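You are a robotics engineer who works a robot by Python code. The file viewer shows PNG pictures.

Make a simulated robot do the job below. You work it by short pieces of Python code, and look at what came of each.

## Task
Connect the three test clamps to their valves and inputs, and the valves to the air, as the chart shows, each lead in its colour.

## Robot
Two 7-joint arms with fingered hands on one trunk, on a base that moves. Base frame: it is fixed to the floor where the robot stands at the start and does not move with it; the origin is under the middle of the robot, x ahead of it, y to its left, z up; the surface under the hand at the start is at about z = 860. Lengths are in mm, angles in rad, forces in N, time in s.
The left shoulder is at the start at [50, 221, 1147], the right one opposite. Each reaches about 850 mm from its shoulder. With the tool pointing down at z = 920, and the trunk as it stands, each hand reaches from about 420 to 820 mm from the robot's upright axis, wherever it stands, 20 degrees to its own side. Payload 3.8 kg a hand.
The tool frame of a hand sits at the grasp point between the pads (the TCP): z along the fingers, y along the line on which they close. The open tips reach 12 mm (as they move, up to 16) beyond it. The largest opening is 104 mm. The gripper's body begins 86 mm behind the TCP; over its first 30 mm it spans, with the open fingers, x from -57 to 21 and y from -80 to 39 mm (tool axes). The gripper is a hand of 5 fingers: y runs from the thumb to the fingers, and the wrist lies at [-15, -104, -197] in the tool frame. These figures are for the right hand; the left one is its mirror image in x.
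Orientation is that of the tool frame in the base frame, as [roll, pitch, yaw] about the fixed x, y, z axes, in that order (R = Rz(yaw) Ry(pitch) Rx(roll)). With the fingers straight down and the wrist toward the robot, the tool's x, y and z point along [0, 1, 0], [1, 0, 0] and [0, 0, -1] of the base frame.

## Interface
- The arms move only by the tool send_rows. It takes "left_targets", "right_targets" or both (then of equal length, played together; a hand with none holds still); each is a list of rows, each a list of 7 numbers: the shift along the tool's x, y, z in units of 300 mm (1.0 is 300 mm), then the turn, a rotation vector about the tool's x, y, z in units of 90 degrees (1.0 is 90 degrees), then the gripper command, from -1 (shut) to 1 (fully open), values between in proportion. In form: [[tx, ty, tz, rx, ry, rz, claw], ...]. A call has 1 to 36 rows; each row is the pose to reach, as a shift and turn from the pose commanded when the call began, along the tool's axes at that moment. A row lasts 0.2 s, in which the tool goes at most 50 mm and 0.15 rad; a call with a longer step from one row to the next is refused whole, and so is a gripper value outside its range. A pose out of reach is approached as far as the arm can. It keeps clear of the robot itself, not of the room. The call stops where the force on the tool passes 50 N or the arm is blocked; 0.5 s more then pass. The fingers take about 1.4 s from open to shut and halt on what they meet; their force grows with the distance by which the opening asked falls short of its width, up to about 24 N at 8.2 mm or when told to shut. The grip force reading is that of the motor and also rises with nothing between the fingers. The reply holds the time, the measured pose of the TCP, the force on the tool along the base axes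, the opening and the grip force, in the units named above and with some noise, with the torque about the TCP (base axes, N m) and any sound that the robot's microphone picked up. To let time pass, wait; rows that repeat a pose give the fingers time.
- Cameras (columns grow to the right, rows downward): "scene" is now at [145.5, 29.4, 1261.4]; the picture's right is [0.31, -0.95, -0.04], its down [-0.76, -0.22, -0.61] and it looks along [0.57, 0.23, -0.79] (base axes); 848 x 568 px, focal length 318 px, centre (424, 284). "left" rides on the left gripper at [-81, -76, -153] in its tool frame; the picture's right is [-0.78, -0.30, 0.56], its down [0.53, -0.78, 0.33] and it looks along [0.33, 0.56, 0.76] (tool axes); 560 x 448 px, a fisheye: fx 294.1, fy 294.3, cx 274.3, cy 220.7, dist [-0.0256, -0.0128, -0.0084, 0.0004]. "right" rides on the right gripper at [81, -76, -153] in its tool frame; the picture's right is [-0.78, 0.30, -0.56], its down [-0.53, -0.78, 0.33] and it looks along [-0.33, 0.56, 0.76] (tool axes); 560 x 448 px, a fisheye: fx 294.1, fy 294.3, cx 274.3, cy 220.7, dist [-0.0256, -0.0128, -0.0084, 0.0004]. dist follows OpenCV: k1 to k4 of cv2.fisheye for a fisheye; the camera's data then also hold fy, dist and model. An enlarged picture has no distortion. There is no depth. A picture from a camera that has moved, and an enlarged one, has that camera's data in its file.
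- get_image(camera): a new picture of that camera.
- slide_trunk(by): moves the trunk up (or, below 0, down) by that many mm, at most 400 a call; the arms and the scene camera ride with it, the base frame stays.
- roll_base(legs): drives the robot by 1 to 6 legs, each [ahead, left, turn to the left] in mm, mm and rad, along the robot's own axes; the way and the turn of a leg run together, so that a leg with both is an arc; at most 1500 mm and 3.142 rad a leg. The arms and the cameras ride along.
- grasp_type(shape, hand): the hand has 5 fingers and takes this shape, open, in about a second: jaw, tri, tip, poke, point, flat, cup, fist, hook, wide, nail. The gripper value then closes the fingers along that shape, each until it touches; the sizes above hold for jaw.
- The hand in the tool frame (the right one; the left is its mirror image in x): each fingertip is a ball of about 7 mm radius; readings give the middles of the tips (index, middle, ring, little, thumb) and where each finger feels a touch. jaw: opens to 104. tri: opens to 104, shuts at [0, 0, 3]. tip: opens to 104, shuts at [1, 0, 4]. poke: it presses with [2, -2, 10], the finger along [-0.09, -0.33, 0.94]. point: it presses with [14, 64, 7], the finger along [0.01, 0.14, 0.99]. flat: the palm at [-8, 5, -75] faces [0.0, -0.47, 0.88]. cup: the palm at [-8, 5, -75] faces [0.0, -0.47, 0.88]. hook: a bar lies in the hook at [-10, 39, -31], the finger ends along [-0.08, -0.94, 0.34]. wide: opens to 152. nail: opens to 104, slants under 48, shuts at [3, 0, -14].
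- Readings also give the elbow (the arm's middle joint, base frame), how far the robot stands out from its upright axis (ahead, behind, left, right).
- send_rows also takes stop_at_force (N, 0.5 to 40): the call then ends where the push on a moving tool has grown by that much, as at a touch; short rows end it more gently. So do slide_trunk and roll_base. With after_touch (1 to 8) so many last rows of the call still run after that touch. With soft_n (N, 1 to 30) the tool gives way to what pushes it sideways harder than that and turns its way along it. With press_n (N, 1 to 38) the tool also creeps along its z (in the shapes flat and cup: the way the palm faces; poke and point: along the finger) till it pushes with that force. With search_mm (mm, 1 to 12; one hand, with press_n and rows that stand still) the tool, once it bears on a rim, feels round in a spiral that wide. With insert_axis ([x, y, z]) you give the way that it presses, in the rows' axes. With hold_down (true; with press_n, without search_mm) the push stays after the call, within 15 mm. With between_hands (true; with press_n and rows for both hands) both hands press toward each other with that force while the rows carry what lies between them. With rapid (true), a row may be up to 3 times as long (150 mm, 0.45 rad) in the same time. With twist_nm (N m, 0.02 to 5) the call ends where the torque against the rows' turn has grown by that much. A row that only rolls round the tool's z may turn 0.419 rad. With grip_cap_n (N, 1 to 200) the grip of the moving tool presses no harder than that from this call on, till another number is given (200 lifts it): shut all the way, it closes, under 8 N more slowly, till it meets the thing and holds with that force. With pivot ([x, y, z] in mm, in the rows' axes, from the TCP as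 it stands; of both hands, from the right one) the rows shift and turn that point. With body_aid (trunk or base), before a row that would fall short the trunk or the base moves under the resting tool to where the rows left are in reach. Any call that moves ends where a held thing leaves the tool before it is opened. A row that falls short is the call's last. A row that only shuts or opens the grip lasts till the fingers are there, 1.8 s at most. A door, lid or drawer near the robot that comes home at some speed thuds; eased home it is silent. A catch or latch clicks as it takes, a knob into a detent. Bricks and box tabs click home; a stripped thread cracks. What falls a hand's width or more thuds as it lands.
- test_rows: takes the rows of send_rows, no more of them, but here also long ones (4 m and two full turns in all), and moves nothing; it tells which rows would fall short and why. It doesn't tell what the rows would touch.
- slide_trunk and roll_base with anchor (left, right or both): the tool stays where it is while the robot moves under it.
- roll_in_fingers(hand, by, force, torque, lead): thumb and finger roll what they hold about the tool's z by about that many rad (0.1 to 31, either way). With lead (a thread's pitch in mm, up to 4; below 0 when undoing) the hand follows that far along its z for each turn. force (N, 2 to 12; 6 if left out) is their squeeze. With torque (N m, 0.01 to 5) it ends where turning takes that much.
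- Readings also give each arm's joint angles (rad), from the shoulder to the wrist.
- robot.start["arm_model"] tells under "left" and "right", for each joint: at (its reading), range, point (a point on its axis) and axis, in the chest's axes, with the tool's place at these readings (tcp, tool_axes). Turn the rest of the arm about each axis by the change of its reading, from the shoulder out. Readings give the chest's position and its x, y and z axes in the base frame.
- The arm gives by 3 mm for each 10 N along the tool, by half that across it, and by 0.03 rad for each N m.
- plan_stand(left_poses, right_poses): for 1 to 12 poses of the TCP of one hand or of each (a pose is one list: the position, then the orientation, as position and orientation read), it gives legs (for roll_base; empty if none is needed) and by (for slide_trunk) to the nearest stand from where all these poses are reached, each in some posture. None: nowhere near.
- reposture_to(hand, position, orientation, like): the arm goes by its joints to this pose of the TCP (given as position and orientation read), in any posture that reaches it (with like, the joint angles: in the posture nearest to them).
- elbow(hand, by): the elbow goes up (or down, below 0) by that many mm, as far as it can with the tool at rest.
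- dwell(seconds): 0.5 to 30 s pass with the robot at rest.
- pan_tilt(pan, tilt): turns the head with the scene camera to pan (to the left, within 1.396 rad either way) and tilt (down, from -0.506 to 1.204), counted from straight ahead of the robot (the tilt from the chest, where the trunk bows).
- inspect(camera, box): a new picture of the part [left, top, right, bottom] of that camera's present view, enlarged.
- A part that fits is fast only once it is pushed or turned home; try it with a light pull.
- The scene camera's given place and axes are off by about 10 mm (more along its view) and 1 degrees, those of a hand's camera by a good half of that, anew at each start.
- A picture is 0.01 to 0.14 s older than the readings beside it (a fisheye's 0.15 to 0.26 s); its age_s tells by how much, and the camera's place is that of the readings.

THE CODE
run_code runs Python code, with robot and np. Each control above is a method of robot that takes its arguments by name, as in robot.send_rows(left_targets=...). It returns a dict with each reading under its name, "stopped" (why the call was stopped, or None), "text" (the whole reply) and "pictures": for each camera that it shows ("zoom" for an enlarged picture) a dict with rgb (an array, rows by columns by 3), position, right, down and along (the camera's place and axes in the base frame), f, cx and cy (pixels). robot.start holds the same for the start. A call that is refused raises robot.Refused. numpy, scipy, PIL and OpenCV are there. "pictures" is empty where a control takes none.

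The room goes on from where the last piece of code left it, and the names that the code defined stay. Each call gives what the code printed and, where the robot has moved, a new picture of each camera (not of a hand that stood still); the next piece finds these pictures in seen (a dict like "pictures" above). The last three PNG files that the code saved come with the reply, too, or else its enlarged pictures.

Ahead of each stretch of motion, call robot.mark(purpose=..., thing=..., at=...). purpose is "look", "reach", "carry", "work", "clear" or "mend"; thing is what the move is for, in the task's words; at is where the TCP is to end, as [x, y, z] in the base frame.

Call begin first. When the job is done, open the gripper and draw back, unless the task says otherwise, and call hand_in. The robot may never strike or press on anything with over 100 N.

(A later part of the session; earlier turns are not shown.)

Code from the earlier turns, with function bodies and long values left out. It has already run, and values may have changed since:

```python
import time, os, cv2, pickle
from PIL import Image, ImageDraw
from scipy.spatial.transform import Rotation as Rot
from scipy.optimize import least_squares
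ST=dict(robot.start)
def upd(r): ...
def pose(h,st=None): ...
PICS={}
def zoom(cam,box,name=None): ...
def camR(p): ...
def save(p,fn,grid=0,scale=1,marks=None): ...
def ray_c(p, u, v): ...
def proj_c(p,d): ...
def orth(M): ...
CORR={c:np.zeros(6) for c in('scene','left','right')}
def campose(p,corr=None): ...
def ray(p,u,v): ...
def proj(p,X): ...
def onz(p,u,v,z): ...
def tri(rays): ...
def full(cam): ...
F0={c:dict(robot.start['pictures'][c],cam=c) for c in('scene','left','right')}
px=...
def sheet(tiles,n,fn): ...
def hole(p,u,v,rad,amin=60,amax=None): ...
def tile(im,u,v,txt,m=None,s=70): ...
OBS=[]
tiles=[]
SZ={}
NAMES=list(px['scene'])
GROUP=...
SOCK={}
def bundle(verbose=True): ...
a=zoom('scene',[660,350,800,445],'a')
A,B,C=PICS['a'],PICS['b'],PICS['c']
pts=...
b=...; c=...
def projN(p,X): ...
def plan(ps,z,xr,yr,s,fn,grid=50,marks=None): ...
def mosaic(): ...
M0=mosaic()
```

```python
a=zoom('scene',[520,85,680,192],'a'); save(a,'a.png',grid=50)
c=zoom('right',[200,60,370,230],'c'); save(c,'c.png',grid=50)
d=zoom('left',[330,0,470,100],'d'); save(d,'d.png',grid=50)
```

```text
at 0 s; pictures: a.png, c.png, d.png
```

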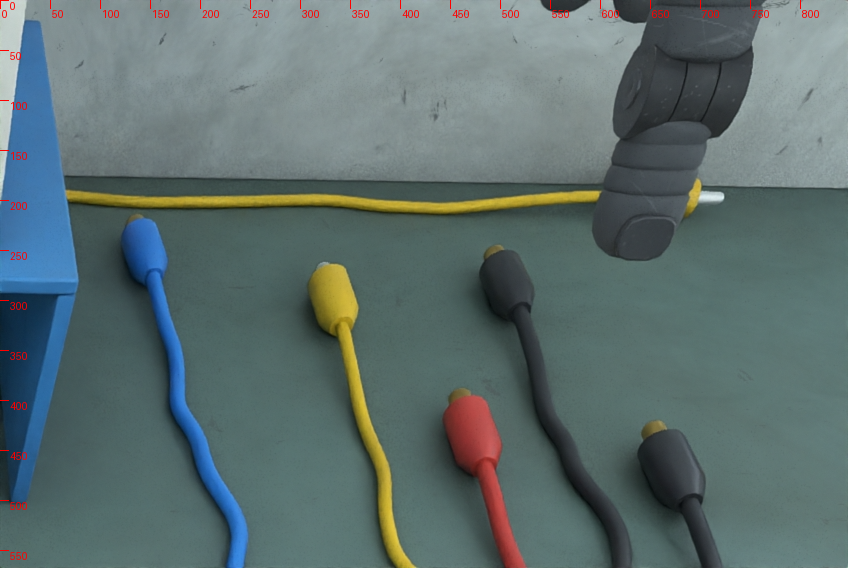

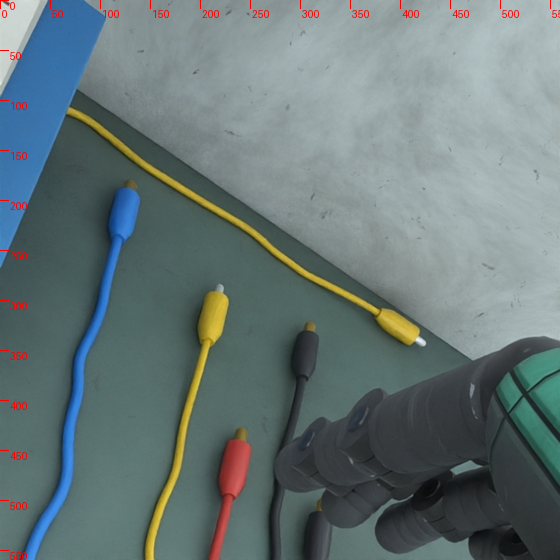

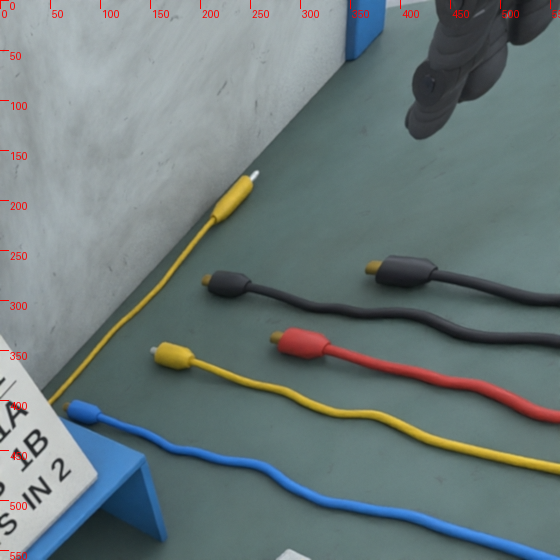

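```python
A2,C2,D2=PICS['a'],PICS['c'],PICS['d']
tie={'y3tip':[(A2,724,198),(C2,425,344),(D2,258,172)],
'b1ftip':[(A2,136,217),(C2,131,182),(D2,65,408)],
'y1ftip':[(A2,324,264),(C2,220,285),(D2,152,352)],
'k1ftip':[(A2,493,249),(C2,311,324),(D2,203,280)],
'rftip':[(A2,459,393),(C2,241,429),(D2,272,337)],
'k2ftip':[(A2,653,426),(D2,367,267)]}
for k,v in tie.items(): print(k,*tri([ray(*o) for o in v]))
for k,(b,c) in pts.items(): tie[k]=[(B,*b),(C,*c)]
def strip(p,view): return dict({a:b for a,b in p.items() if a!='rgb'},view=view)
for k,v in tie.items():
    if 'rear' in k: continue
    SOCK[k]=tri([ray(*o) for o in v])[0]
    for p,u,w in v: OBS.append((k,strip(p,(p['cam'],0)),u,w))
s,e=bundle()
zt=SOCK['blue face'][2]-8
print('wall',onz(A2,100,177,zt),onz(A2,800,188,zt),onz(C2,80,91,zt),onz(C2,470,359,zt))
print('y3 rear',tri([ray(C2,381,314),ray(D2,215,220)]))
```

```text
y3tip [1014.53 -243.09  882.13] [0.7262586067198724, 1.3211344662344815, 0.8024598052500477]
b1ftip [936.87   0.88 884.05] [1.1381536000521164, 0.5636675565978945, 1.3635793564192975]
y1ftip [916.19 -78.97 882.83] [0.9850860361864188, 0.7567270623414446, 1.0118857520574804]
k1ftip [ 945.48 -147.25  882.8 ] [0.38871311537541914, 0.5347383391322725, 0.42734404075534144]
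rftip [ 829.6  -131.48  882.02] [0.839755155498749, 1.0402420213270631, 0.3071916131666872]
k2ftip [ 826.39 -202.05  880.25] [0.13269950167060493, 0.1326995016706116]
scene [ 0.12  0.82 -9.6 ] [-0.54  0.21  0.34]
left [-0.42 -1.58  4.08] [-0.   -0.6   0.26]
right [ 0.17  1.57 -2.13] [ 0.1  -0.03 -0.21]
OUT [285.51 364.7  935.  ] [0.]
P [529.81 322.07 933.47] [0.13 0.05]
1B [561.37 277.2  933.47] [0.08 0.03]
2B [570.3  228.12 933.46] [0.5  0.16]
3B [579.25 179.09 933.49] [0.09 0.17 0.13]
1A [516.1  268.8  933.47] [0.07 0.03]
2A [525.18 219.81 933.47] [0.07 0.04]
3A [534.05 170.74 933.48] [0.15 0.05]
IN1 [572.46  93.75 925.78] [0.07 0.07 0.05]
IN2 [579.98  52.6  925.78] [0.09 0.08 0.04]
IN3 [587.46  11.56 925.78] [0.12 0.13 0.08]
S1 [426.59 292.81 927.37] [0.15 0.06]
O1 [372.69 282.83 927.42] [0.07 0.04]
C1 [318.86 272.81 927.42] [0.14 0.1 ]
S2 [447.23 180.17 927.38] [0.13 0.05]
O2 [393.32 170.21 927.43] [0.06 0.03]
C2 [339.53 160.34 927.42] [0.02 0.01]
S3 [467.96  67.59 927.37] [0.09 0.12 0.13]
O3 [414.12  57.73 927.42] [0.14 0.16 0.13]
C3 [360.23  47.85 927.42] [0.16 0.15]
y3tip [1024.06 -246.59  876.42] [0.48 0.14 0.59]
b1ftip [947.32   0.7  877.28] [0.59 0.25 0.86]
y1ftip [925.43 -80.38 876.57] [0.4  0.33 0.89]
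k1ftip [ 954.45 -149.72  876.78] [0.52 0.54 0.61]
rftip [ 835.36 -132.86  877.2 ] [0.61 0.3  0.31]
k2ftip [ 831.79 -203.81  875.53] [0.05 0.03]
blue tip [ 450.05 -123.11  875.85] [0.03 0.02]
blue face [ 462.   -120.4   876.99] [0.33 0.18]
yel tip [ 421.58 -172.67  875.66] [0.06 0.04]
yel face [ 433.03 -169.64  877.5 ] [0.01 0.  ]
blk tip [ 449.73 -243.25  875.86] [0.08 0.05]
blk face [ 461.49 -240.14  877.35] [0.16 0.09]
wall [1000.31   19.39  868.99] [1056.56 -283.99  868.99] [995.31  58.25 868.99] [1059.85 -298.79  868.99]
y3 rear (array([1023.59, -203.92,  870.61]), [0.260599146332829, 0.26059914633295717])
at 0 s; pictures: none, as the robot has not moved
```

```python
AM=robot.start['arm_model']
def rodr(a,t):
    K=np.array([[0,-a[2],a[1]],[a[2],0,-a[0]],[-a[1],a[0],0]]); return np.eye(3)+np.sin(t)*K+(1-np.cos(t))*K@K
ARM={h:dict(at=np.array(AM[h]['at']),lo=np.array(AM[h]['range'])[:,0],hi=np.array(AM[h]['range'])[:,1],pt=np.array(AM[h]['point']),ax=np.array([np.array(a)/np.linalg.norm(a) for a in AM[h]['axis']]),tcp=np.array(AM[h]['tcp']),R=orth(np.array(AM[h]['tool_axes']).T)) for h in AM}
def chest(st=None):
    st=st or ST; return np.array(st['chest position']),orth(np.array(st['chest axes']).T)
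def fk(h,q,ch=None):
    a=ARM[h]; t,R=ch if ch is not None else chest(); t=t.copy(); P=[];Ax=[]
    for i in range(7):
        P.append(R@a['pt'][i]+t);Ax.append(R@a['ax'][i])
        Q=rodr(a['ax'][i],q[i]-a['at'][i]); t=t+R@(a['pt'][i]-Q@a['pt'][i]); R=R@Q
    return R@a['tcp']+t,R@a['R'],np.array(P),np.array(Ax)
def ik(h,p,R,q0,ch=None,it=60,marg=0.03):
    a=ARM[h]; q=np.array(q0,float)
    for _ in range(it):
        x,Rx,P,Ax=fk(h,q,ch); e=np.r_[(p-x)/200,Rot.from_matrix(R@Rx.T).as_rotvec()]
        if np.linalg.norm(e)<1e-3: break
        J=np.vstack([np.cross(Ax,x-P).T/200,Ax.T]); free=np.ones(7,bool)
        for _ in range(3):
            Jf=J*free; dq=Jf.T@np.linalg.solve(Jf@Jf.T+0.003*np.eye(6),e)
            bad=((q+dq>a['hi']-marg)&(q>=a['hi']-marg-1e-6))|((q+dq<a['lo']+marg)&(q<=a['lo']+marg+1e-6))
            if not (bad&free).any(): break
            free&=~bad
        m=np.abs(dq).max(); dq*=min(1,0.4/max(m,1e-9)); q=np.clip(q+dq,a['lo']+marg,a['hi']-marg)
    return q,np.linalg.norm(e)
for h in ARM: print(fk(h,ST[h+'_joint angles'])[0],ST[h+'_position'],fk(h,ST[h+'_joint angles'])[2])
UP=np.array([0,0,1.])
def dirv(deg): return np.array([np.cos(np.radians(deg)),np.sin(np.radians(deg)),0])
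SG={'right':1,'left':-1}
def Rpick(h,pdeg,th):
    p=dirv(pdeg);s,c=np.sin(np.radians(th)),np.cos(np.radians(th))
    z=c*p-s*UP; x=SG[h]*(-s*p-c*UP); return np.array([x,np.cross(z,x),z]).T
def Rins(h,ydeg,th):
    y=dirv(ydeg); hh=SG[h]*np.cross(UP,y); s,c=np.sin(np.radians(th)),np.cos(np.radians(th))
    z=s*hh-c*UP; return np.array([np.cross(y,z),y,z]).T
def eul(R): return Rot.from_matrix(R).as_euler('xyz')
def P6(p,R): return [float(a) for a in list(p)+list(eul(R))]
def ps(**k):
    r=robot.plan_stand(**k); return r['text']
print(ps(right_poses=[P6([1020,-200,880],Rins('right',10,0))]))
print(ps(right_poses=[P6([930,-153,876],Rpick('right',10,45))]))
print(ps(right_poses=[P6([810,-207,876],Rpick('right',10,45))]))
print(ps(right_poses=[P6([365,-215,876],Rpick('right',190,45))]))
print(ps(right_poses=[P6([475,-237,876],Rpick('right',190,45))]))
print(ps(right_poses=[P6([360,48,946],Rins('right',10,45))]))
print(ps(right_poses=[P6([560,277,950],Rins('right',10,45))]))
print(ps(left_poses=[P6([285,365,950],Rins('left',10,45))]))
print(ps(left_poses=[P6([700,665,876],Rpick('left',15,45))]))
```

```text
[ 455.11  232.67 1138.28] [456.0, 232.3, 1138.0] [[  50.13  152.1  1147.31]
 [  50.13  221.1  1147.31]
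 [ 100.76  289.1  1124.82]
 [ 238.44  439.69 1092.89]
 [ 291.35  388.73 1173.44]
 [ 350.94  247.72 1335.62]
 [ 384.03  247.7  1291.66]]
[ 583.39  -81.   1087.87] [584.4, -81.7, 1086.8] [[  50.13 -152.   1147.31]
 [  50.13 -221.1  1147.31]
 [ 124.18 -267.94 1149.92]
 [ 311.15 -353.99 1166.58]
 [ 382.45 -281.22 1205.57]
 [ 478.84  -96.44 1285.07]
 [ 512.    -96.32 1241.08]]
legs: None
by: None
legs: [[75.0, -150.0, 0.0], [0.0, 0.0, 1.047]]
by: 0.0
legs: [[75.0, -75.0, 0.0], [0.0, 0.0, 0.262]]
by: -100.0
legs: []
by: 0.0
legs: [[75.0, 0.0, 0.0]]
by: 0.0
legs: []
by: 0.0
legs: [[75.0, 0.0, 0.0]]
by: 0.0
legs: []
by: 0.0
legs: [[0.0, 375.0, 0.0], [0.0, 0.0, -0.262]]
by: 0.0
at 0 s; pictures: scene
```

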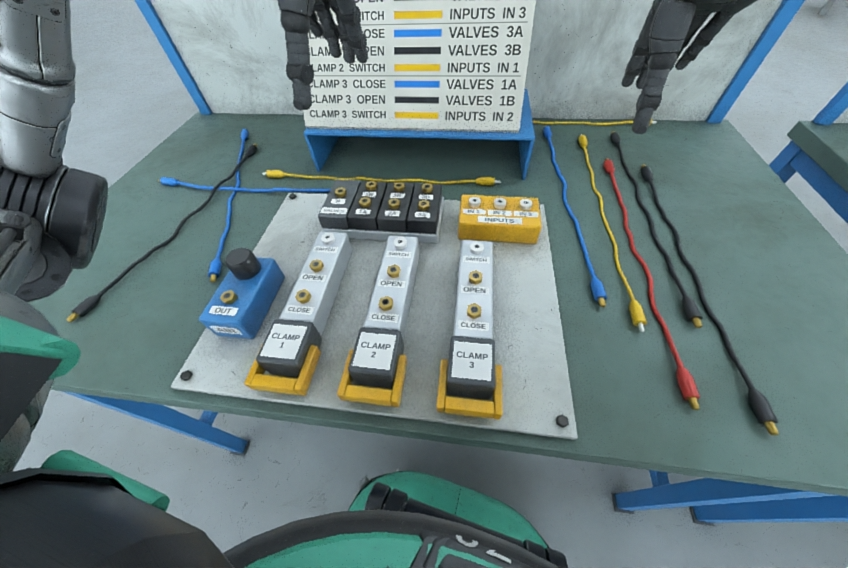

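```python
def Rlean(h,yaw,lean,roll=0):
    y=dirv(yaw); R=Rins(h,yaw,roll); return Rot.from_rotvec(np.radians(lean)*np.cross(y,UP)).as_matrix()@R
for lean in (0,15,30,45):
    for pt in ([1020,-200,880],[1000,-80,880]):
        print(lean,pt,Rlean('right',10,lean)[:,2],ps(right_poses=[P6(pt,Rlean('right',10,lean))]).replace('\n',' '),'|',ps(left_poses=[P6(pt,Rlean('left',10,lean))]).replace('\n',' '))
for x in (800,850,880,910,940,970,1000):
    print(x,ps(right_poses=[P6([x,-200,880],Rlean('right',10,0))]).replace('\n',' '))
print(ps(right_poses=[P6([1020,-222,876],Rpick('right',-80,45))]))
```

```text
0 [1020, -200, 880] [ 0.  0. -1.] legs: None by: None | legs: None by: None
0 [1000, -80, 880] [ 0.  0. -1.] legs: [[1200.0, 525.0, 0.0], [0.0, 0.0, -0.262]] by: 0.0 | legs: None by: None
15 [1020, -200, 880] [ 0.25  0.04 -0.97] legs: [[75.0, -150.0, 0.0], [0.0, 0.0, 1.047]] by: 0.0 | legs: [[75.0, -300.0, 0.0], [0.0, 0.0, -1.047]] by: -100.0
15 [1000, -80, 880] [ 0.25  0.04 -0.97] legs: [[75.0, -150.0, 0.0], [0.0, 0.0, 1.047]] by: 0.0 | legs: [[75.0, -75.0, 0.0], [0.0, 0.0, -1.047]] by: 0.0
30 [1020, -200, 880] [ 0.49  0.09 -0.87] legs: [[75.0, -150.0, 0.0], [0.0, 0.0, 1.047]] by: 0.0 | legs: [[75.0, -300.0, 0.0], [0.0, 0.0, -1.047]] by: -100.0
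30 [1000, -80, 880] [ 0.49  0.09 -0.87] legs: [[75.0, -150.0, 0.0], [0.0, 0.0, 1.047]] by: 0.0 | legs: [[75.0, -150.0, 0.0], [0.0, 0.0, -1.047]] by: 0.0
45 [1020, -200, 880] [ 0.7   0.12 -0.71] legs: [[75.0, -225.0, 0.0], [0.0, 0.0, 0.524]] by: -100.0 | legs: [[75.0, -300.0, 0.0], [0.0, 0.0, -1.047]] by: -100.0
45 [1000, -80, 880] [ 0.7   0.12 -0.71] legs: [[75.0, -225.0, 0.0], [0.0, 0.0, 1.571]] by: -100.0 | legs: [[75.0, -75.0, 0.0], [0.0, 0.0, -1.571]] by: -100.0
800 legs: [[75.0, -75.0, 0.0], [0.0, 0.0, 0.262]] by: -100.0
850 legs: [[75.0, -75.0, 0.0], [0.0, 0.0, 0.524]] by: 0.0
880 legs: [[75.0, -150.0, 0.0], [0.0, 0.0, 1.047]] by: 0.0
910 legs: [[75.0, -150.0, 0.0], [0.0, 0.0, 1.047]] by: 0.0
940 legs: [[75.0, -150.0, 0.0], [0.0, 0.0, 1.047]] by: 0.0
970 legs: [[75.0, -150.0, 0.0], [0.0, 0.0, 1.047]] by: 0.0
1000 legs: None by: None
legs: [[1200.0, 525.0, 0.0], [0.0, 0.0, -0.524]]
by: 0.0
at 0 s; pictures: scene
```

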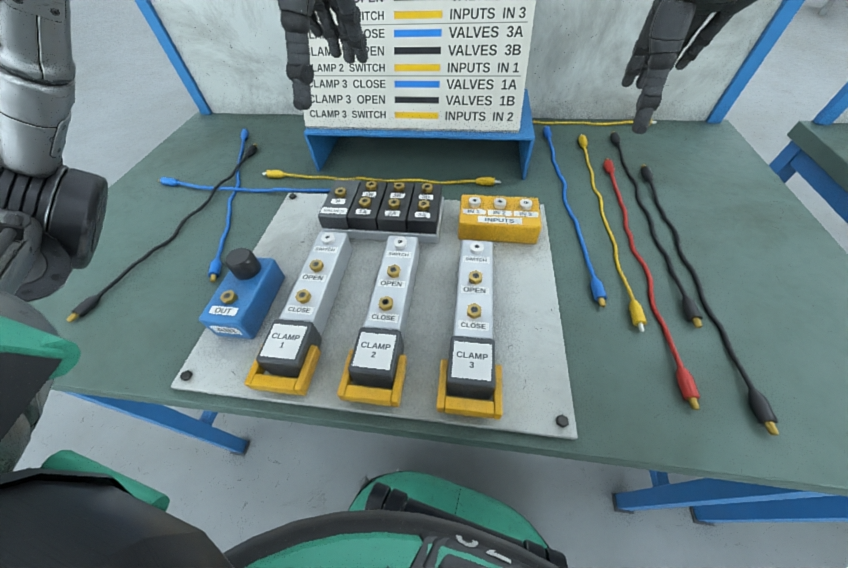

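```python
robot.mark(purpose='reach',thing='black lead',at=[584,-82,1087])
r=upd(robot.grasp_type(shape='tip',hand='right')); print(r['text'])
a=zoom('scene',[580,0,800,150],'a')
d=zoom('left',[400,0,560,130],'d')
c=zoom('right',[220,120,520,400],'c')
```

```text
time: 0.9
left_position: [455.9, 232.3, 1138.0]
left_orientation: [3.141, -0.001, 1.571]
left_ft_force: [0.0, 0.5, -0.4]
left_ft_torque: [-0.04, -0.01, 0.03]
left_width: 103.8
left_grip_force: 0.0
left_shape: jaw
left_fingertips: [[-6.2, 58.5, 2.6], [11.0, 59.5, 3.3], [27.7, 59.5, -0.2], [43.5, 56.9, -19.6], [0.2, -58.4, 2.1]]
left_joint angles: [1.293, 0.887, -0.435, 2.121, 1.127, -2.005, 0.771]
left_elbow: [238.3, 438.3, 1093.5]
right_position: [584.4, -81.8, 1086.9]
right_orientation: [3.142, 0.0, 1.572]
right_ft_force: [-0.5, 0.1, 0.5]
right_ft_torque: [0.02, -0.03, 0.01]
right_width: 102.6
right_grip_force: 0.1
right_shape: tip
right_fingertips: [[1.0, 57.0, 2.5], [-8.8, -2.8, -42.0], [-25.2, -7.8, -51.4], [-37.3, -8.9, -54.8], [0.3, -59.7, 2.2]]
right_joint angles: [1.747, 0.565, -1.223, 1.639, 1.065, -1.593, 0.977]
right_elbow: [311.1, -351.1, 1168.2]
trunk travel left (down, up): [-225.0, 231.0]
robot x, y, heading: [-1.4, -4.1, -0.004]
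stands out: [651.0, 316.0, 520.0, 429.0]
chest position: [10.8, -0.0, 1152.7]
chest axes: [[0.99, 0.0, -0.1411], [0.0, 1.0, 0.0], [0.1411, 0.0, 0.99]]
head pan, tilt: [0.323, 0.778]
at 1 s; pictures: scene, 157_zoom.png, 158_zoom.png, 159_zoom.png
```

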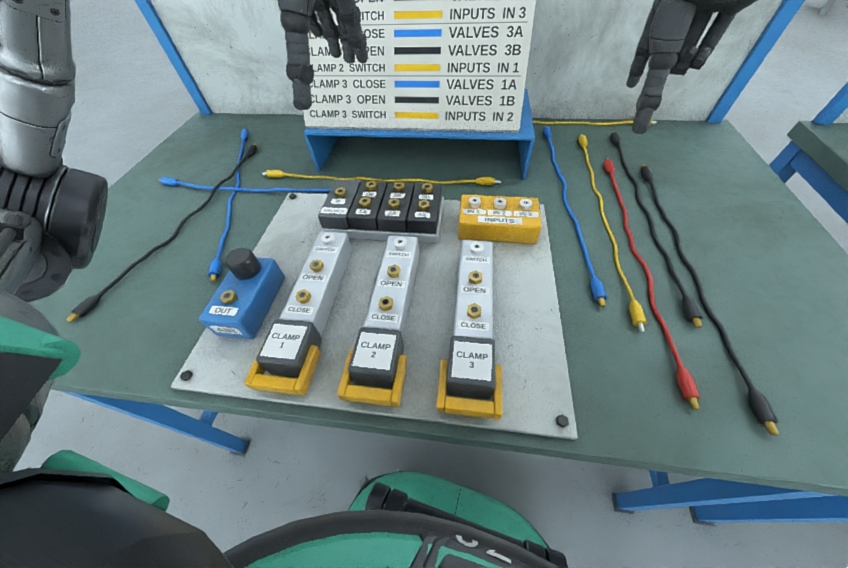

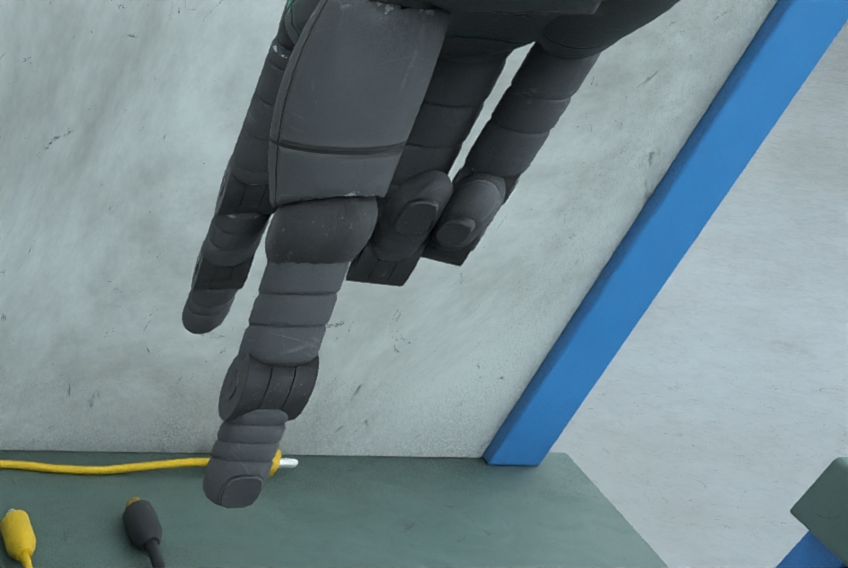

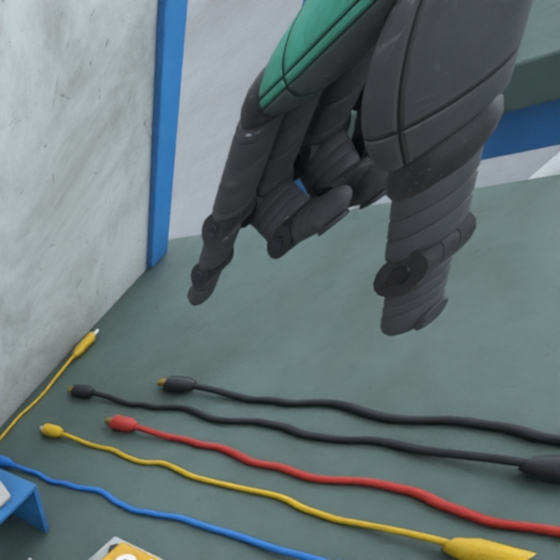

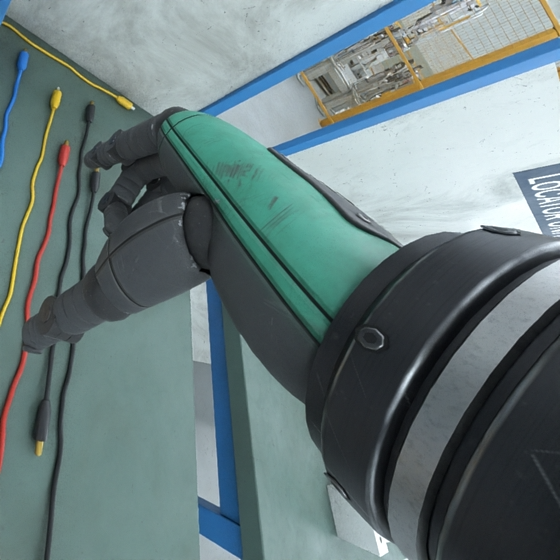

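```python
A3,D3,C3=PICS['a'],PICS['d'],PICS['c']
pr,Rr=pose('right')
def intool(o,d,h='right'):
    p,R=pose(h); return R.T@(o-p),R.T@d
def atx(p,u,v,x):
    o,d=intool(*ray(p,u,v)); return o+d*(x-o[0])/d[0]
def aty(p,u,v,y):
    o,d=intool(*ray(p,u,v)); return o+d*(y-o[1])/d[1]
print('mid PIP',atx(D3,275,256,-11),atx(C3,110,240,-11),tri([intool(*ray(D3,275,250)),intool(*ray(C3,110,230))]))
print('ring PIP',aty(A3,350,280,25),aty(A3,402,285,25),'little',aty(A3,425,257,20),aty(A3,461,266,20))
print('index tip',tri([intool(*ray(A3,201,315)),intool(*ray(D3,200,292)),intool(*ray(C3,93,159))]))
print('thumb tip',tri([intool(*ray(A3,232,479)),intool(*ray(D3,403,315)),intool(*ray(C3,39,334))]))
ft=np.array(ST['right_fingertips'])
for n,p in (('a',A3),('d',D3),('c',C3)):
    save(p,n+'.png',marks={i:proj(p,pr+Rr@f) for i,f in enumerate(ft)})
```

```text
mid PIP [-11.    26.02 -12.6 ] [-11.    -3.87 -26.87] (array([ -3.4 ,   7.99, -26.18]), [8.762595972691319, 8.762595972691305])
ring PIP [-25.08  25.   -26.  ] [-39.03  25.   -25.59] little [-39.4   20.   -34.54] [-49.42  20.   -32.88]
index tip (array([ 2.65, 59.33, -2.34]), [0.7515532530203823, 0.4529250356892036, 0.33147611469465815])
thumb tip (array([  2.06, -57.71,  -4.02]), [0.6855273714536286, 0.8238709737808565, 1.4668448498836764])
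at 1 s; pictures: a.png, d.png, c.png
```

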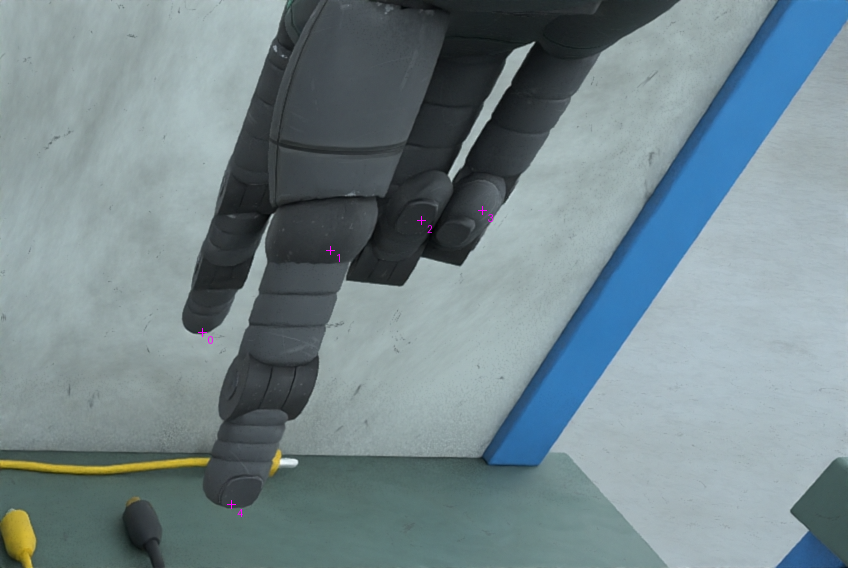

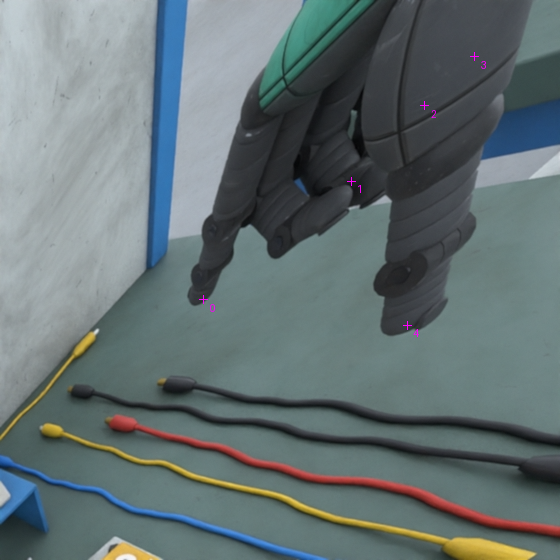

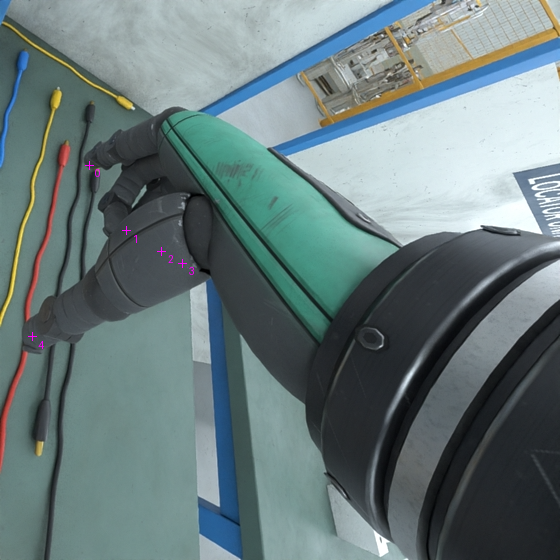

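```python
rng=np.random.default_rng(0)
def chest_at(x=0,y=0,hd=0,dz=0,pitch=0.1416):
    Rz=rodr(UP,np.radians(hd)); return np.array([x,y,0])+Rz@np.array([12,4,1152.7+dz]), Rz@rodr(np.array([0,1.,0]),pitch)
def margin(h,q): 
    a=ARM[h]; return np.minimum(q-a['lo'],a['hi']-q)
def sols(h,p,R,ch=None,n=25):
    a=ARM[h]; out=[]
    for i in range(n):
        q0=np.array(ST[h+'_joint angles']) if i==0 else rng.uniform(a['lo'],a['hi'])
        q,e=ik(h,np.array(p,float),R,q0,ch)
        if e<3e-3: out.append((margin(h,q).min(),q,fk(h,q,ch)[2][3]))
    return sorted(out,key=lambda o:-o[0])
for name,p,R in [('K2near',[360,-290,872],Rpick('right',190,45)),('K1near',[475,-237,872],Rpick('right',190,45)),('3B',[579,179,950],Rins('right',10,45)),('C3',[360,48,945],Rins('right',10,45)),('C3',[360,48,945],Rins('right',45,45))]:
    for ch in (chest_at(),chest_at(0,100,10),chest_at(30,150,0,100)):
        S=[s for s in sols('right',p,R,ch) if s[2][2]>960]
        print(name,len(S),[(round(m,2),q,el.round()) for m,q,el in S[:2]])
```

```text
K2near 6 [(np.float64(0.08), array([ 2.13,  0.55, -2.48,  1.77,  1.82, -1.83,  2.08]), array([ 297., -354., 1230.])), (np.float64(0.06), array([ 2.02,  0.65, -2.33,  1.77,  1.72, -1.94,  2.1 ]), array([ 292., -376., 1203.]))]
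K2near 5 [(np.float64(0.2), array([-0.71,  2.13,  0.28,  1.92,  1.57, -1.81,  1.94]), array([ 269., -320., 1233.])), (np.float64(0.08), array([-0.63,  2.48,  0.01,  1.92,  1.83, -1.5 ,  1.9 ]), array([ 299., -249., 1292.]))]
K2near 15 [(np.float64(0.21), array([ 0.38, -0.19,  0.45,  1.68, -1.28, -1.79,  0.4 ]), array([176., -23., 973.])), (np.float64(0.14), array([ 0.42, -0.27,  0.52,  1.68, -1.36, -1.72,  0.38]), array([184.,  -5., 980.]))]
K1near 6 [(np.float64(0.07), array([ 1.91,  0.22, -2.39,  1.12, -1.29,  1.93, -1.35]), array([ 339., -262., 1183.])), (np.float64(0.06), array([ 1.96,  0.17, -2.51,  1.12, -1.18,  1.87, -1.37]), array([ 339., -248., 1195.]))]
K1near 14 [(np.float64(0.11), array([ 2.02,  0.75, -2.45,  1.41, -1.51,  1.9 , -1.36]), array([ 339., -249., 1195.])), (np.float64(0.1), array([-1.05,  2.47,  0.55,  1.41,  1.74, -1.82,  1.77]), array([ 344., -233., 1212.]))]
K1near 10 [(np.float64(0.18), array([ 1.63,  0.6 , -2.19,  1.15,  1.39, -1.82,  1.7 ]), array([ 333., -213., 1210.])), (np.float64(0.13), array([ 1.58,  0.63, -2.08,  1.15, -1.84,  1.87, -1.45]), array([ 327., -220., 1199.]))]
3B 7 [(np.float64(0.69), array([ 1.58,  0.28, -1.59,  1.41,  1.13, -0.56,  1.42]), array([ 337., -271., 1108.])), (np.float64(0.68), array([ 1.46,  0.28, -1.44,  1.41, -2.08,  0.65, -1.8 ]), array([ 332., -269., 1079.]))]
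3B 10 [(np.float64(0.73), array([ 1.17,  0.79, -1.1 ,  1.79,  1.07, -0.75,  1.21]), array([ 317., -257., 1044.])), (np.float64(0.73), array([ 1.09,  0.76, -1.  ,  1.79, -2.1 ,  0.8 , -1.97]), array([ 313., -251., 1028.]))]
3B 9 [(np.float64(0.84), array([ 1.02,  0.67, -1.17,  1.67,  1.09, -0.59,  0.97]), array([ 278., -227., 1099.])), (np.float64(0.84), array([ 1.07,  0.68, -1.24,  1.67,  1.1 , -0.55,  1.  ]), array([ 282., -230., 1109.]))]
C3 9 [(np.float64(0.04), array([ 2.21,  0.76, -2.32,  2.47,  0.25, -0.57,  2.64]), array([ 260., -403., 1237.])), (np.float64(0.04), array([ 1.03,  0.94, -1.21,  2.47,  0.63, -0.9 ,  1.67]), array([ 209., -436., 1032.]))]
C3 0 []
C3 15 [(np.float64(0.07), array([ 0.11,  1.51, -0.67,  2.44,  0.68, -0.23,  1.35]), array([ 103., -358., 1211.])), (np.float64(0.07), array([ 0.57,  1.53, -1.13,  2.44, -2.54,  0.22, -1.69]), array([ 109., -358., 1217.]))]
C3 12 [(np.float64(0.41), array([ 1.05,  0.83, -1.08,  2.11,  1.61, -0.88,  0.5 ]), array([ 230., -414., 1024.])), (np.float64(0.4), array([ 1.47,  0.9 , -1.54,  2.11,  1.83, -0.62,  0.44]), array([ 250., -428., 1099.]))]
C3 16 [(np.float64(0.23), array([-0.75,  1.69,  0.62,  2.28,  2.32, -0.61, -0.08]), array([ 193., -379., 1161.])), (np.float64(0.23), array([ 0.21,  1.31, -0.24,  2.28,  1.95, -0.87,  0.17]), array([ 171., -375., 1067.]))]
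C3 10 [(np.float64(0.42), array([ 0.29,  1.12, -0.53,  2.1 ,  1.86, -0.94, -0.13]), array([ 127., -323., 1112.])), (np.float64(0.42), array([ 0.82,  1.29, -1.16,  2.1 ,  2.11, -0.73, -0.26]), array([ 157., -341., 1173.]))]
at 1 s; pictures: none, as the robot has not moved
```

```python
def gval(w): return float(np.clip(w/104*2-1,-1,1))
GRIP={'left':1.0,'right':1.0}
def seglen(a,b,v,w): return max(np.linalg.norm(b[0]-a[0])/v,np.linalg.norm(Rot.from_matrix(a[1].T@b[1]).as_rotvec())/w,1e-6)
def mkpath(h,wps,v=42,w=0.13,ease=True,n=None,start=None):
    # wps: (p,R[,grip[,v]]) ; gives poses per row
    p0,R0=start or pose(h); K=[(p0,R0,GRIP[h])]; T=[0]
    for q in wps:
        p=np.array(q[0],float); R=K[-1][1] if q[1] is None else q[1]; g=q[2] if len(q)>2 and q[2] is not None else K[-1][2]
        K.append((p,R,g)); T.append(T[-1]+seglen(K[-2],K[-1],q[3] if len(q)>3 else v,w))
    T=np.array(T); L=T[-1]
    if n is None: n=int(np.ceil(L+(1.5 if ease and L>1.5 else 0)))
    n=max(n,1); wt=np.ones(n)
    if ease and n>=4 and n>=L+1.49: wt[0]=0.55;wt[-1]=0.3;wt[-2]=0.7
    s=np.cumsum(wt)/wt.sum()*L; out=[]
    for t in s:
        i=min(max(np.searchsorted(T,t-1e-9),1),len(T)-1); f=(t-T[i-1])/(T[i]-T[i-1]); a,b=K[i-1],K[i]
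        out.append((a[0]+f*(b[0]-a[0]),a[1]@Rot.from_rotvec(f*Rot.from_matrix(a[1].T@b[1]).as_rotvec()).as_matrix(),a[2]+f*(b[2]-a[2])))
    return out
def torows(h,path):
    p0,R0=pose(h)
    return [[float(x) for x in np.r_[R0.T@(p-p0)/300,Rot.from_matrix(R0.T@R).as_rotvec()/(np.pi/2),np.clip(g,-1,1)]] for p,R,g in path]
def test(h,wps,**k):
    P=mkpath(h,wps,**k); P=[P[int(round(i))] for i in np.linspace(0,len(P)-1,min(len(P),36))]
    return robot.test_rows(**{h+'_targets':torows(h,P)})['text']
def brief(r,hs):
    for h in hs:
        ex={k:v for k,v in r.items() if k.startswith(h) and k.split('_',1)[1] not in('position','orientation','ft_force','ft_torque','width','grip_force','shape','fingertips','joint angles','elbow')}
        print(h,'t',r.get('time'),'p',r[h+'_position'],'F',r[h+'_ft_force'],'w',r[h+'_width'],'g',r[h+'_grip_force'],'q',r[h+'_joint angles'],'el',r[h+'_elbow'],ex)
    known=set(robot.start.keys())
    ex={k:v for k,v in r.items() if k not in known and not k.startswith(('left_','right_'))}
    if r['stopped'] or ex: print('  STOPPED:',r['stopped'],ex)
def go(h,wps,v=42,w=0.13,ease=True,hold=0,**k):
    P=mkpath(h,wps,v,w,ease); P+=[P[-1]]*hold
    while P:
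        c,P=P[:36],P[36:]
        r=upd(robot.send_rows(**{h+'_targets':torows(h,c)},**k)); GRIP[h]=c[-1][2]
        if r['stopped']: break
    brief(r,[h]); p,R=pose(h); print('  err',p-c[-1][0],np.degrees(Rot.from_matrix(R@c[-1][1].T).as_rotvec()))
    return r
A=PICS['a']=zoom('scene',[660,350,800,445])
ZP=874
for n,(t,f,r) in {'red':((221,354),(195,285),(133,108)),'K2':((690,506),(655,431),(556,240))}.items():
    t,f,r=[onz(A,*q,ZP+2) for q in (t,f,r)]; d=t-r; print(n,t,f,r,np.degrees(np.arctan2(d[1],d[0])))
Rg=Rpick('right',188,44)
print(test('right',[([380,-280,960],Rg),([362,-285,872],Rg),([362,-285,960],Rg),([414,58,1010],Rins('right',20,44)),([414,58,945],None)]))
```

```text
red [ 331.2  -221.69  876.  ] [ 344.14 -219.19  876.  ] [ 380.31 -213.17  876.  ] -170.1645234583515
K2 [ 326.12 -296.    876.  ] [ 338.99 -293.92  876.  ] [ 373.97 -286.41  876.  ] -168.6630602918793
every row is in reach
right fingertips at the last pose, as now bent (base frame): [[467.0, 81.0, 944.0], [423.0, 24.0, 969.0], [424.0, 5.0, 964.0], [427.0, -6.0, 959.0], [358.0, 39.0, 944.0]]
at 1 s; pictures: scene, 161_zoom.png
```

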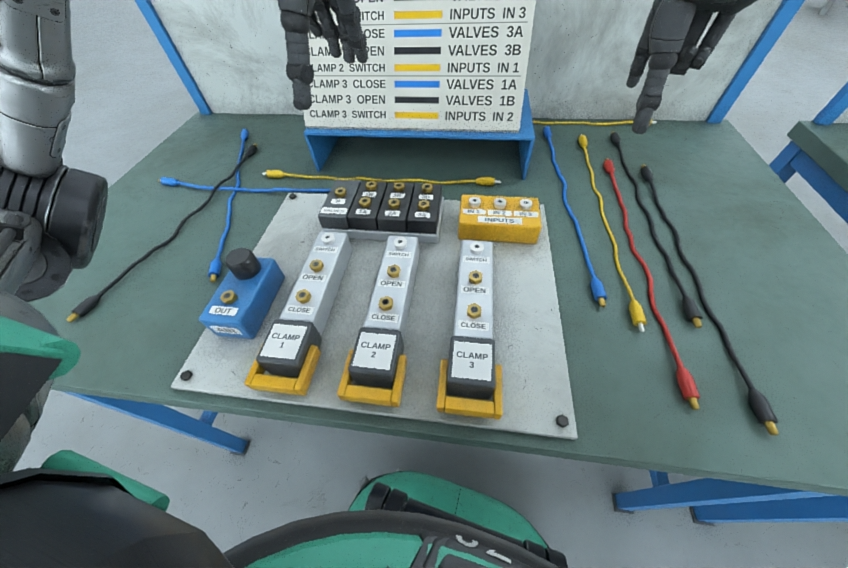

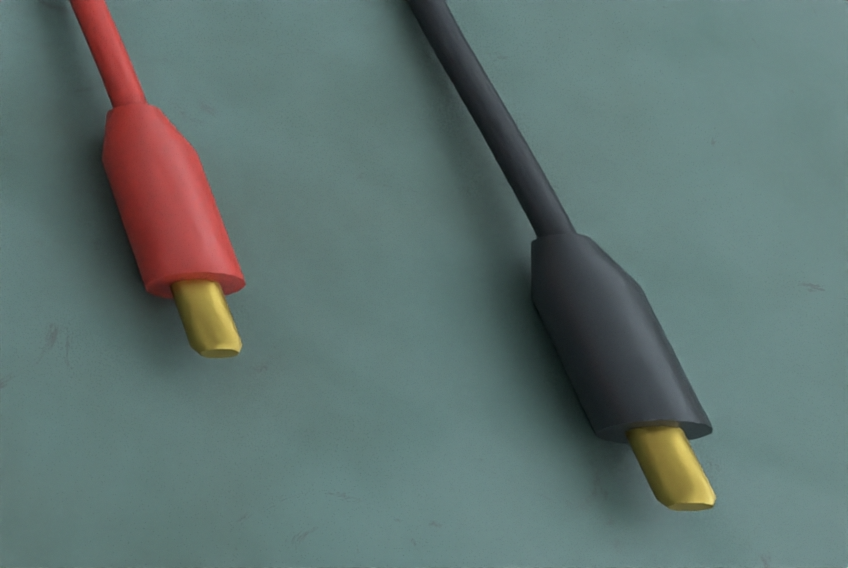

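```python
Rg=Rpick('right',191,44)
robot.mark(purpose='reach',thing='black lead, near plug',at=[356,-290,945])
r=go('right',[([380,-270,1000],Rg,gval(45)),([356,-290,945],Rg,gval(40))])
print(r['text'])
```

```text
Traceback (most recent call last):
  File "code16", line 3, in <module>
    r=go('right',[([380,-270,1000],Rg,gval(45)),([356,-290,945],Rg,gval(40))])
  File "code15", line 38, in go
    brief(r,[h]); p,R=pose(h); print('  err',p-c[-1][0],np.degrees(Rot.from_matrix(R@c[-1][1].T).as_rotvec()))
    ~~~~~^^^^^^^
  File "code15", line 27, in brief
    ex={k:v for k,v in r.items() if k.startswith(h) and k.split('_',1)[1] not in('position','orientation','ft_force','ft_torque','width','grip_force','shape','fingertips','joint angles','elbow')}
                                                        ~~~~~~~~~~~~~~^^^
IndexError: list index out of range
at 5 s; pictures: scene, right
```

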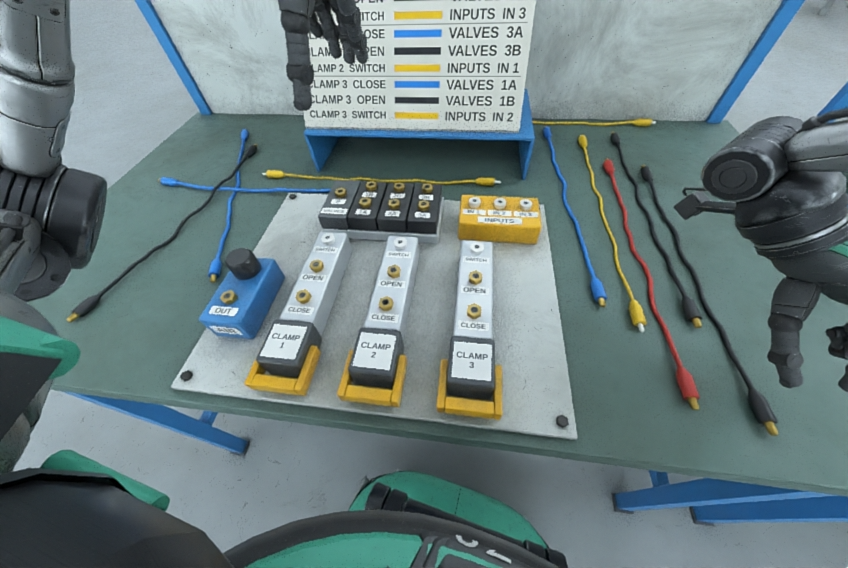

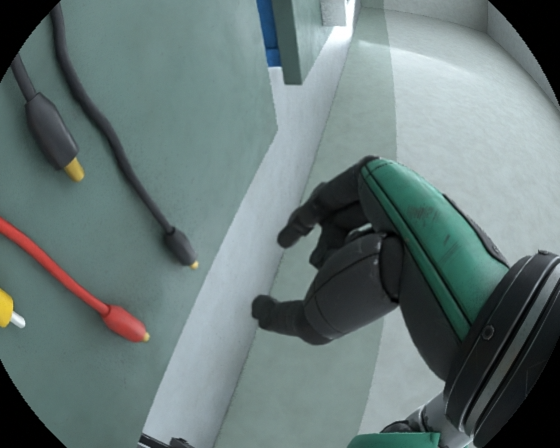

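```python
def brief(r,hs):
    for h in hs:
        print(h,'t',r.get('time'),'p',r[h+'_position'],'F',r[h+'_ft_force'],'w',r[h+'_width'],'g',r[h+'_grip_force'],'q',r[h+'_joint angles'],'el',r[h+'_elbow'])
    known=set(robot.start.keys())
    ex={k:v for k,v in r.items() if k not in known}
    if r['stopped'] or ex: print('  STOPPED:',r['stopped'],ex)
print({k:v for k,v in ST.items() if k!='arm_model'})
a=zoom('scene',[660,150,848,276],'a'); save(a,'a.png',grid=50,marks={'cam':proj(a,campose(full('right'))[0])})
c=zoom('right',[90,200,220,350],'c'); save(c,'c.png',grid=50)
d=zoom('right',[0,80,130,340],'d'); save(d,'d.png',grid=50)
```

```text
{'stopped': None, 'text': 'time: 0.0\nleft_position: [456.0, 232.3, 1138.0]\nleft_orientation: [3.141, -0.001, 1.571]\nleft_ft_force: [-0.1, -0.4, -0.9]\nleft_ft_torque: [-0.02, -0.01, -0.01]\nleft_width: 103.8\nleft_grip_force: 0.0\nleft_shape: jaw\nleft_fingertips: [[-6.2, 58.5, 2.6], [11.0, 59.5, 3.3], [27.7, 59.5, -0.2], [43.5, 56.9, -19.6], [0.2, -58.4, 2.1]]\nleft_joint angles: [1.293, 0.887, -0.435, 2.121, 1.127, -2.005, 0.771]\nleft_elbow: [238.3, 438.3, 1093.5]\nright_position: [584.4, -81.7, 1086.8]\nright_orientation: [3.142, 0.0, 1.572]\nright_ft_force: [0.1, 0.0, 0.5]\nright_ft_torque: [0.0, 0.01, 0.0]\nright_width: 103.4\nright_grip_force: 0.0\nright_shape: jaw\nright_fingertips: [[5.7, 58.5, 2.5], [-11.3, 59.3, 3.4], [-28.5, 58.4, 0.1], [-42.5, 56.7, -18.7], [0.3, -59.7, 2.2]]\nright_joint angles: [1.747, 0.565, -1.222, 1.639, 1.066, -1.593, 0.976]\nright_elbow: [311.1, -351.1, 1168.2]\ntrunk travel left (down, up): [-225.0, 231.0]\nrobot x, y, heading: [-1.4, -4.1, -0.004]\nstands out: [660.0, 316.0, 520.0, 429.0]\nchest position: [10.9, 0.1, 1152.7]\nchest axes: [[0.99, 0.0, -0.1411], [0.0, 1.0, 0.0], [0.1411, 0.0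, 0.99]]\nhead pan, tilt: [0.323, 0.778]', 'time': 4.6, 'left_position': [455.7, 232.1, 1138.2], 'left_orientation': [3.141, -0.001, 1.571], 'left_ft_force': [-0.5, -0.4, -0.5], 'left_ft_torque': [0.03, 0.0, 0.01], 'left_width': 103.8, 'left_grip_force': 0.1, 'left_shape': 'jaw', 'left_fingertips': [[-6.2, 58.5, 2.6], [11.0, 59.5, 3.3], [27.7, 59.5, -0.2], [43.5, 56.9, -19.6], [0.2, -58.4, 2.1]], 'left_joint angles': [1.295, 0.89, -0.436, 2.122, 1.129, -2.004, 0.773], 'left_elbow': [237.8, 440.2, 1094.3], 'right_position': [355.7, -292.3, 947.0], 'right_orientation': [3.137, 0.8, 0.183], 'right_ft_force': [0.6, 0.0, 1.0], 'right_ft_torque': [0.01, 0.0, -0.02], 'right_width': 39.7, 'right_grip_force': 0.1, 'right_shape': 'tip', 'right_fingertips': [[0.9, 26.5, 4.2], [-9.0, -3.5, -46.7], [-25.1, -6.8, -54.9], [-35.9, -7.8, -62.0], [0.3, -27.0, 3.0]], 'right_joint angles': [2.332, 0.557, -2.505, 1.848, 1.92, -1.922, 2.014], 'right_elbow': [274.5, -360.8, 1274.4], 'trunk travel left (down, up)': [-225.0, 231.0], 'robot x, y, heading': [-1.4, -4.1, -0.004], 'stands out': [531.0, 316.0, 520.0, 438.0], 'chest position': [10.7, -0.0, 1153.1], 'chest axes': [[0.9901, 0.0, -0.1406], [0.0, 1.0, 0.0], [0.1406, 0.0, 0.9901]], 'head pan, tilt': [0.323, 0.778], 'pictures': {'scene': {'position': array([ 145.5,   29.4, 1261.4]), 'right': array([ 0.31, -0.95, -0.04]), 'down': array([-0.76, -0.22, -0.61]), 'along': array([ 0.57,  0.23, -0.79]), 'f': 318.1, 'cx': 424.0, 'cy': 284.0, 'age_s': 0.073, 'rgb': array([[[ 76,  80,  83],
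        [ 85,  92,  96],
        [101, 110, 115],
        ...,
        [131, 141, 146],
        [142, 146, 153],
        [149, 146, 158]],

       [[103, 112, 113],
        [106, 117, 120],
        [118, 130, 135],
        ...,
        [135, 149, 152],
        [149, 160, 164],
        [156, 163, 168]],

       [[120, 133, 135],
        [126, 141, 144],
        [134, 149, 154],
        ...,
        [128, 144, 147],
        [136, 152, 153],
        [146, 160, 162]],

       ...,

       [[ 44,  50,  52],
        [ 45,  51,  54],
        [ 43,  49,  52],
        ...,
        [124, 139, 145],
        [129, 147, 152],
        [139, 160, 163]],

       [[ 43,  49,  50],
        [ 46,  52,  52],
        [ 46,  51,  52],
        ...,
        [122, 135, 143],
        [131, 148, 151],
        [146, 170, 166]],

       [[ 42,  46,  46],
        [ 43,  48,  47],
        [ 44,  49,  48],
        ...,
        [134, 144, 152],
        [165, 180, 180],
        [204, 229, 215]]], shape=(568, 848, 3), dtype=uint8)}, 'right': {'position': array([ 507.5,    0.3, 1239.3]), 'right': array([ 0.3 , -0.78,  0.56]), 'down': array([-0.78, -0.53, -0.33]), 'along': array([ 0.56, -0.33, -0.76]), 'f': 294.1, 'cx': 274.3, 'cy': 220.7, 'fy': 294.3, 'dist': array([-0.03, -0.01, -0.01,  0.  ]), 'model': 'fisheye', 'age_s': 0.22, 'rgb': array([[[1, 0, 1],
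        [0, 0, 0],
        [0, 0, 0],
        ...,
        [0, 0, 0],
        [0, 0, 0],
        [0, 1, 0]],

       [[2, 0, 1],
        [0, 0, 0],
        [0, 0, 0],
        ...,
        [0, 0, 0],
        [1, 2, 1],
        [0, 1, 0]],

       [[0, 0, 0],
        [1, 1, 1],
        [0, 1, 0],
        ...,
        [0, 0, 0],
        [0, 1, 0],
        [0, 0, 0]],

       ...,

       [[0, 0, 0],
        [0, 0, 0],
        [0, 0, 0],
        ...,
        [0, 0, 0],
        [0, 1, 0],
        [0, 1, 0]],

       [[0, 0, 0],
        [0, 1, 0],
        [0, 1, 0],
        ...,
        [0, 1, 0],
        [0, 1, 0],
        [0, 1, 1]],

       [[1, 0, 0],
        [0, 0, 0],
        [0, 2, 1],
        ...,
        [0, 1, 0],
        [0, 1, 1],
        [0, 0, 0]]], shape=(448, 560, 3), dtype=uint8)}, 'left': {'position': array([ 379.7,  151.1, 1291.4]), 'right': array([-0.3 , -0.78, -0.56]), 'down': array([-0.78,  0.53, -0.33]), 'along': array([ 0.55,  0.33, -0.76]), 'f': 294.1, 'cx': 274.3, 'cy': 220.7, 'fy': 294.3, 'dist': array([-0.03, -0.01, -0.01,  0.  ]), 'model': 'fisheye', 'age_s': 0.223, 'rgb': array([[[0, 0, 0],
        [0, 0, 0],
        [2, 2, 2],
        ...,
        [1, 2, 1],
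        [0, 0, 0],
        [0, 1, 0]],

       [[0, 0, 0],
        [0, 0, 0],
        [0, 0, 0],
        ...,
        [1, 1, 1],
        [0, 0, 0],
        [0, 0, 0]],

       [[0, 0, 0],
        [0, 0, 0],
        [0, 0, 0],
        ...,
        [0, 0, 0],
        [0, 0, 0],
        [0, 0, 0]],

       ...,

       [[0, 0, 0],
        [0, 0, 0],
        [0, 0, 0],
        ...,
        [2, 1, 1],
        [0, 0, 0],
        [1, 0, 1]],

       [[0, 0, 1],
        [0, 0, 1],
        [1, 0, 1],
        ...,
        [1, 1, 1],
        [0, 0, 1],
        [0, 0, 0]],

       [[0, 0, 1],
        [0, 0, 1],
        [1, 1, 1],
        ...,
        [1, 1, 1],
        [0, 0, 0],
        [0, 0, 1]]], shape=(448, 560, 3), dtype=uint8)}}, "right joints allow a turn about the tool's z of": [0.349, -3.665]}
at 5 s; pictures: a.png, c.png, d.png
```

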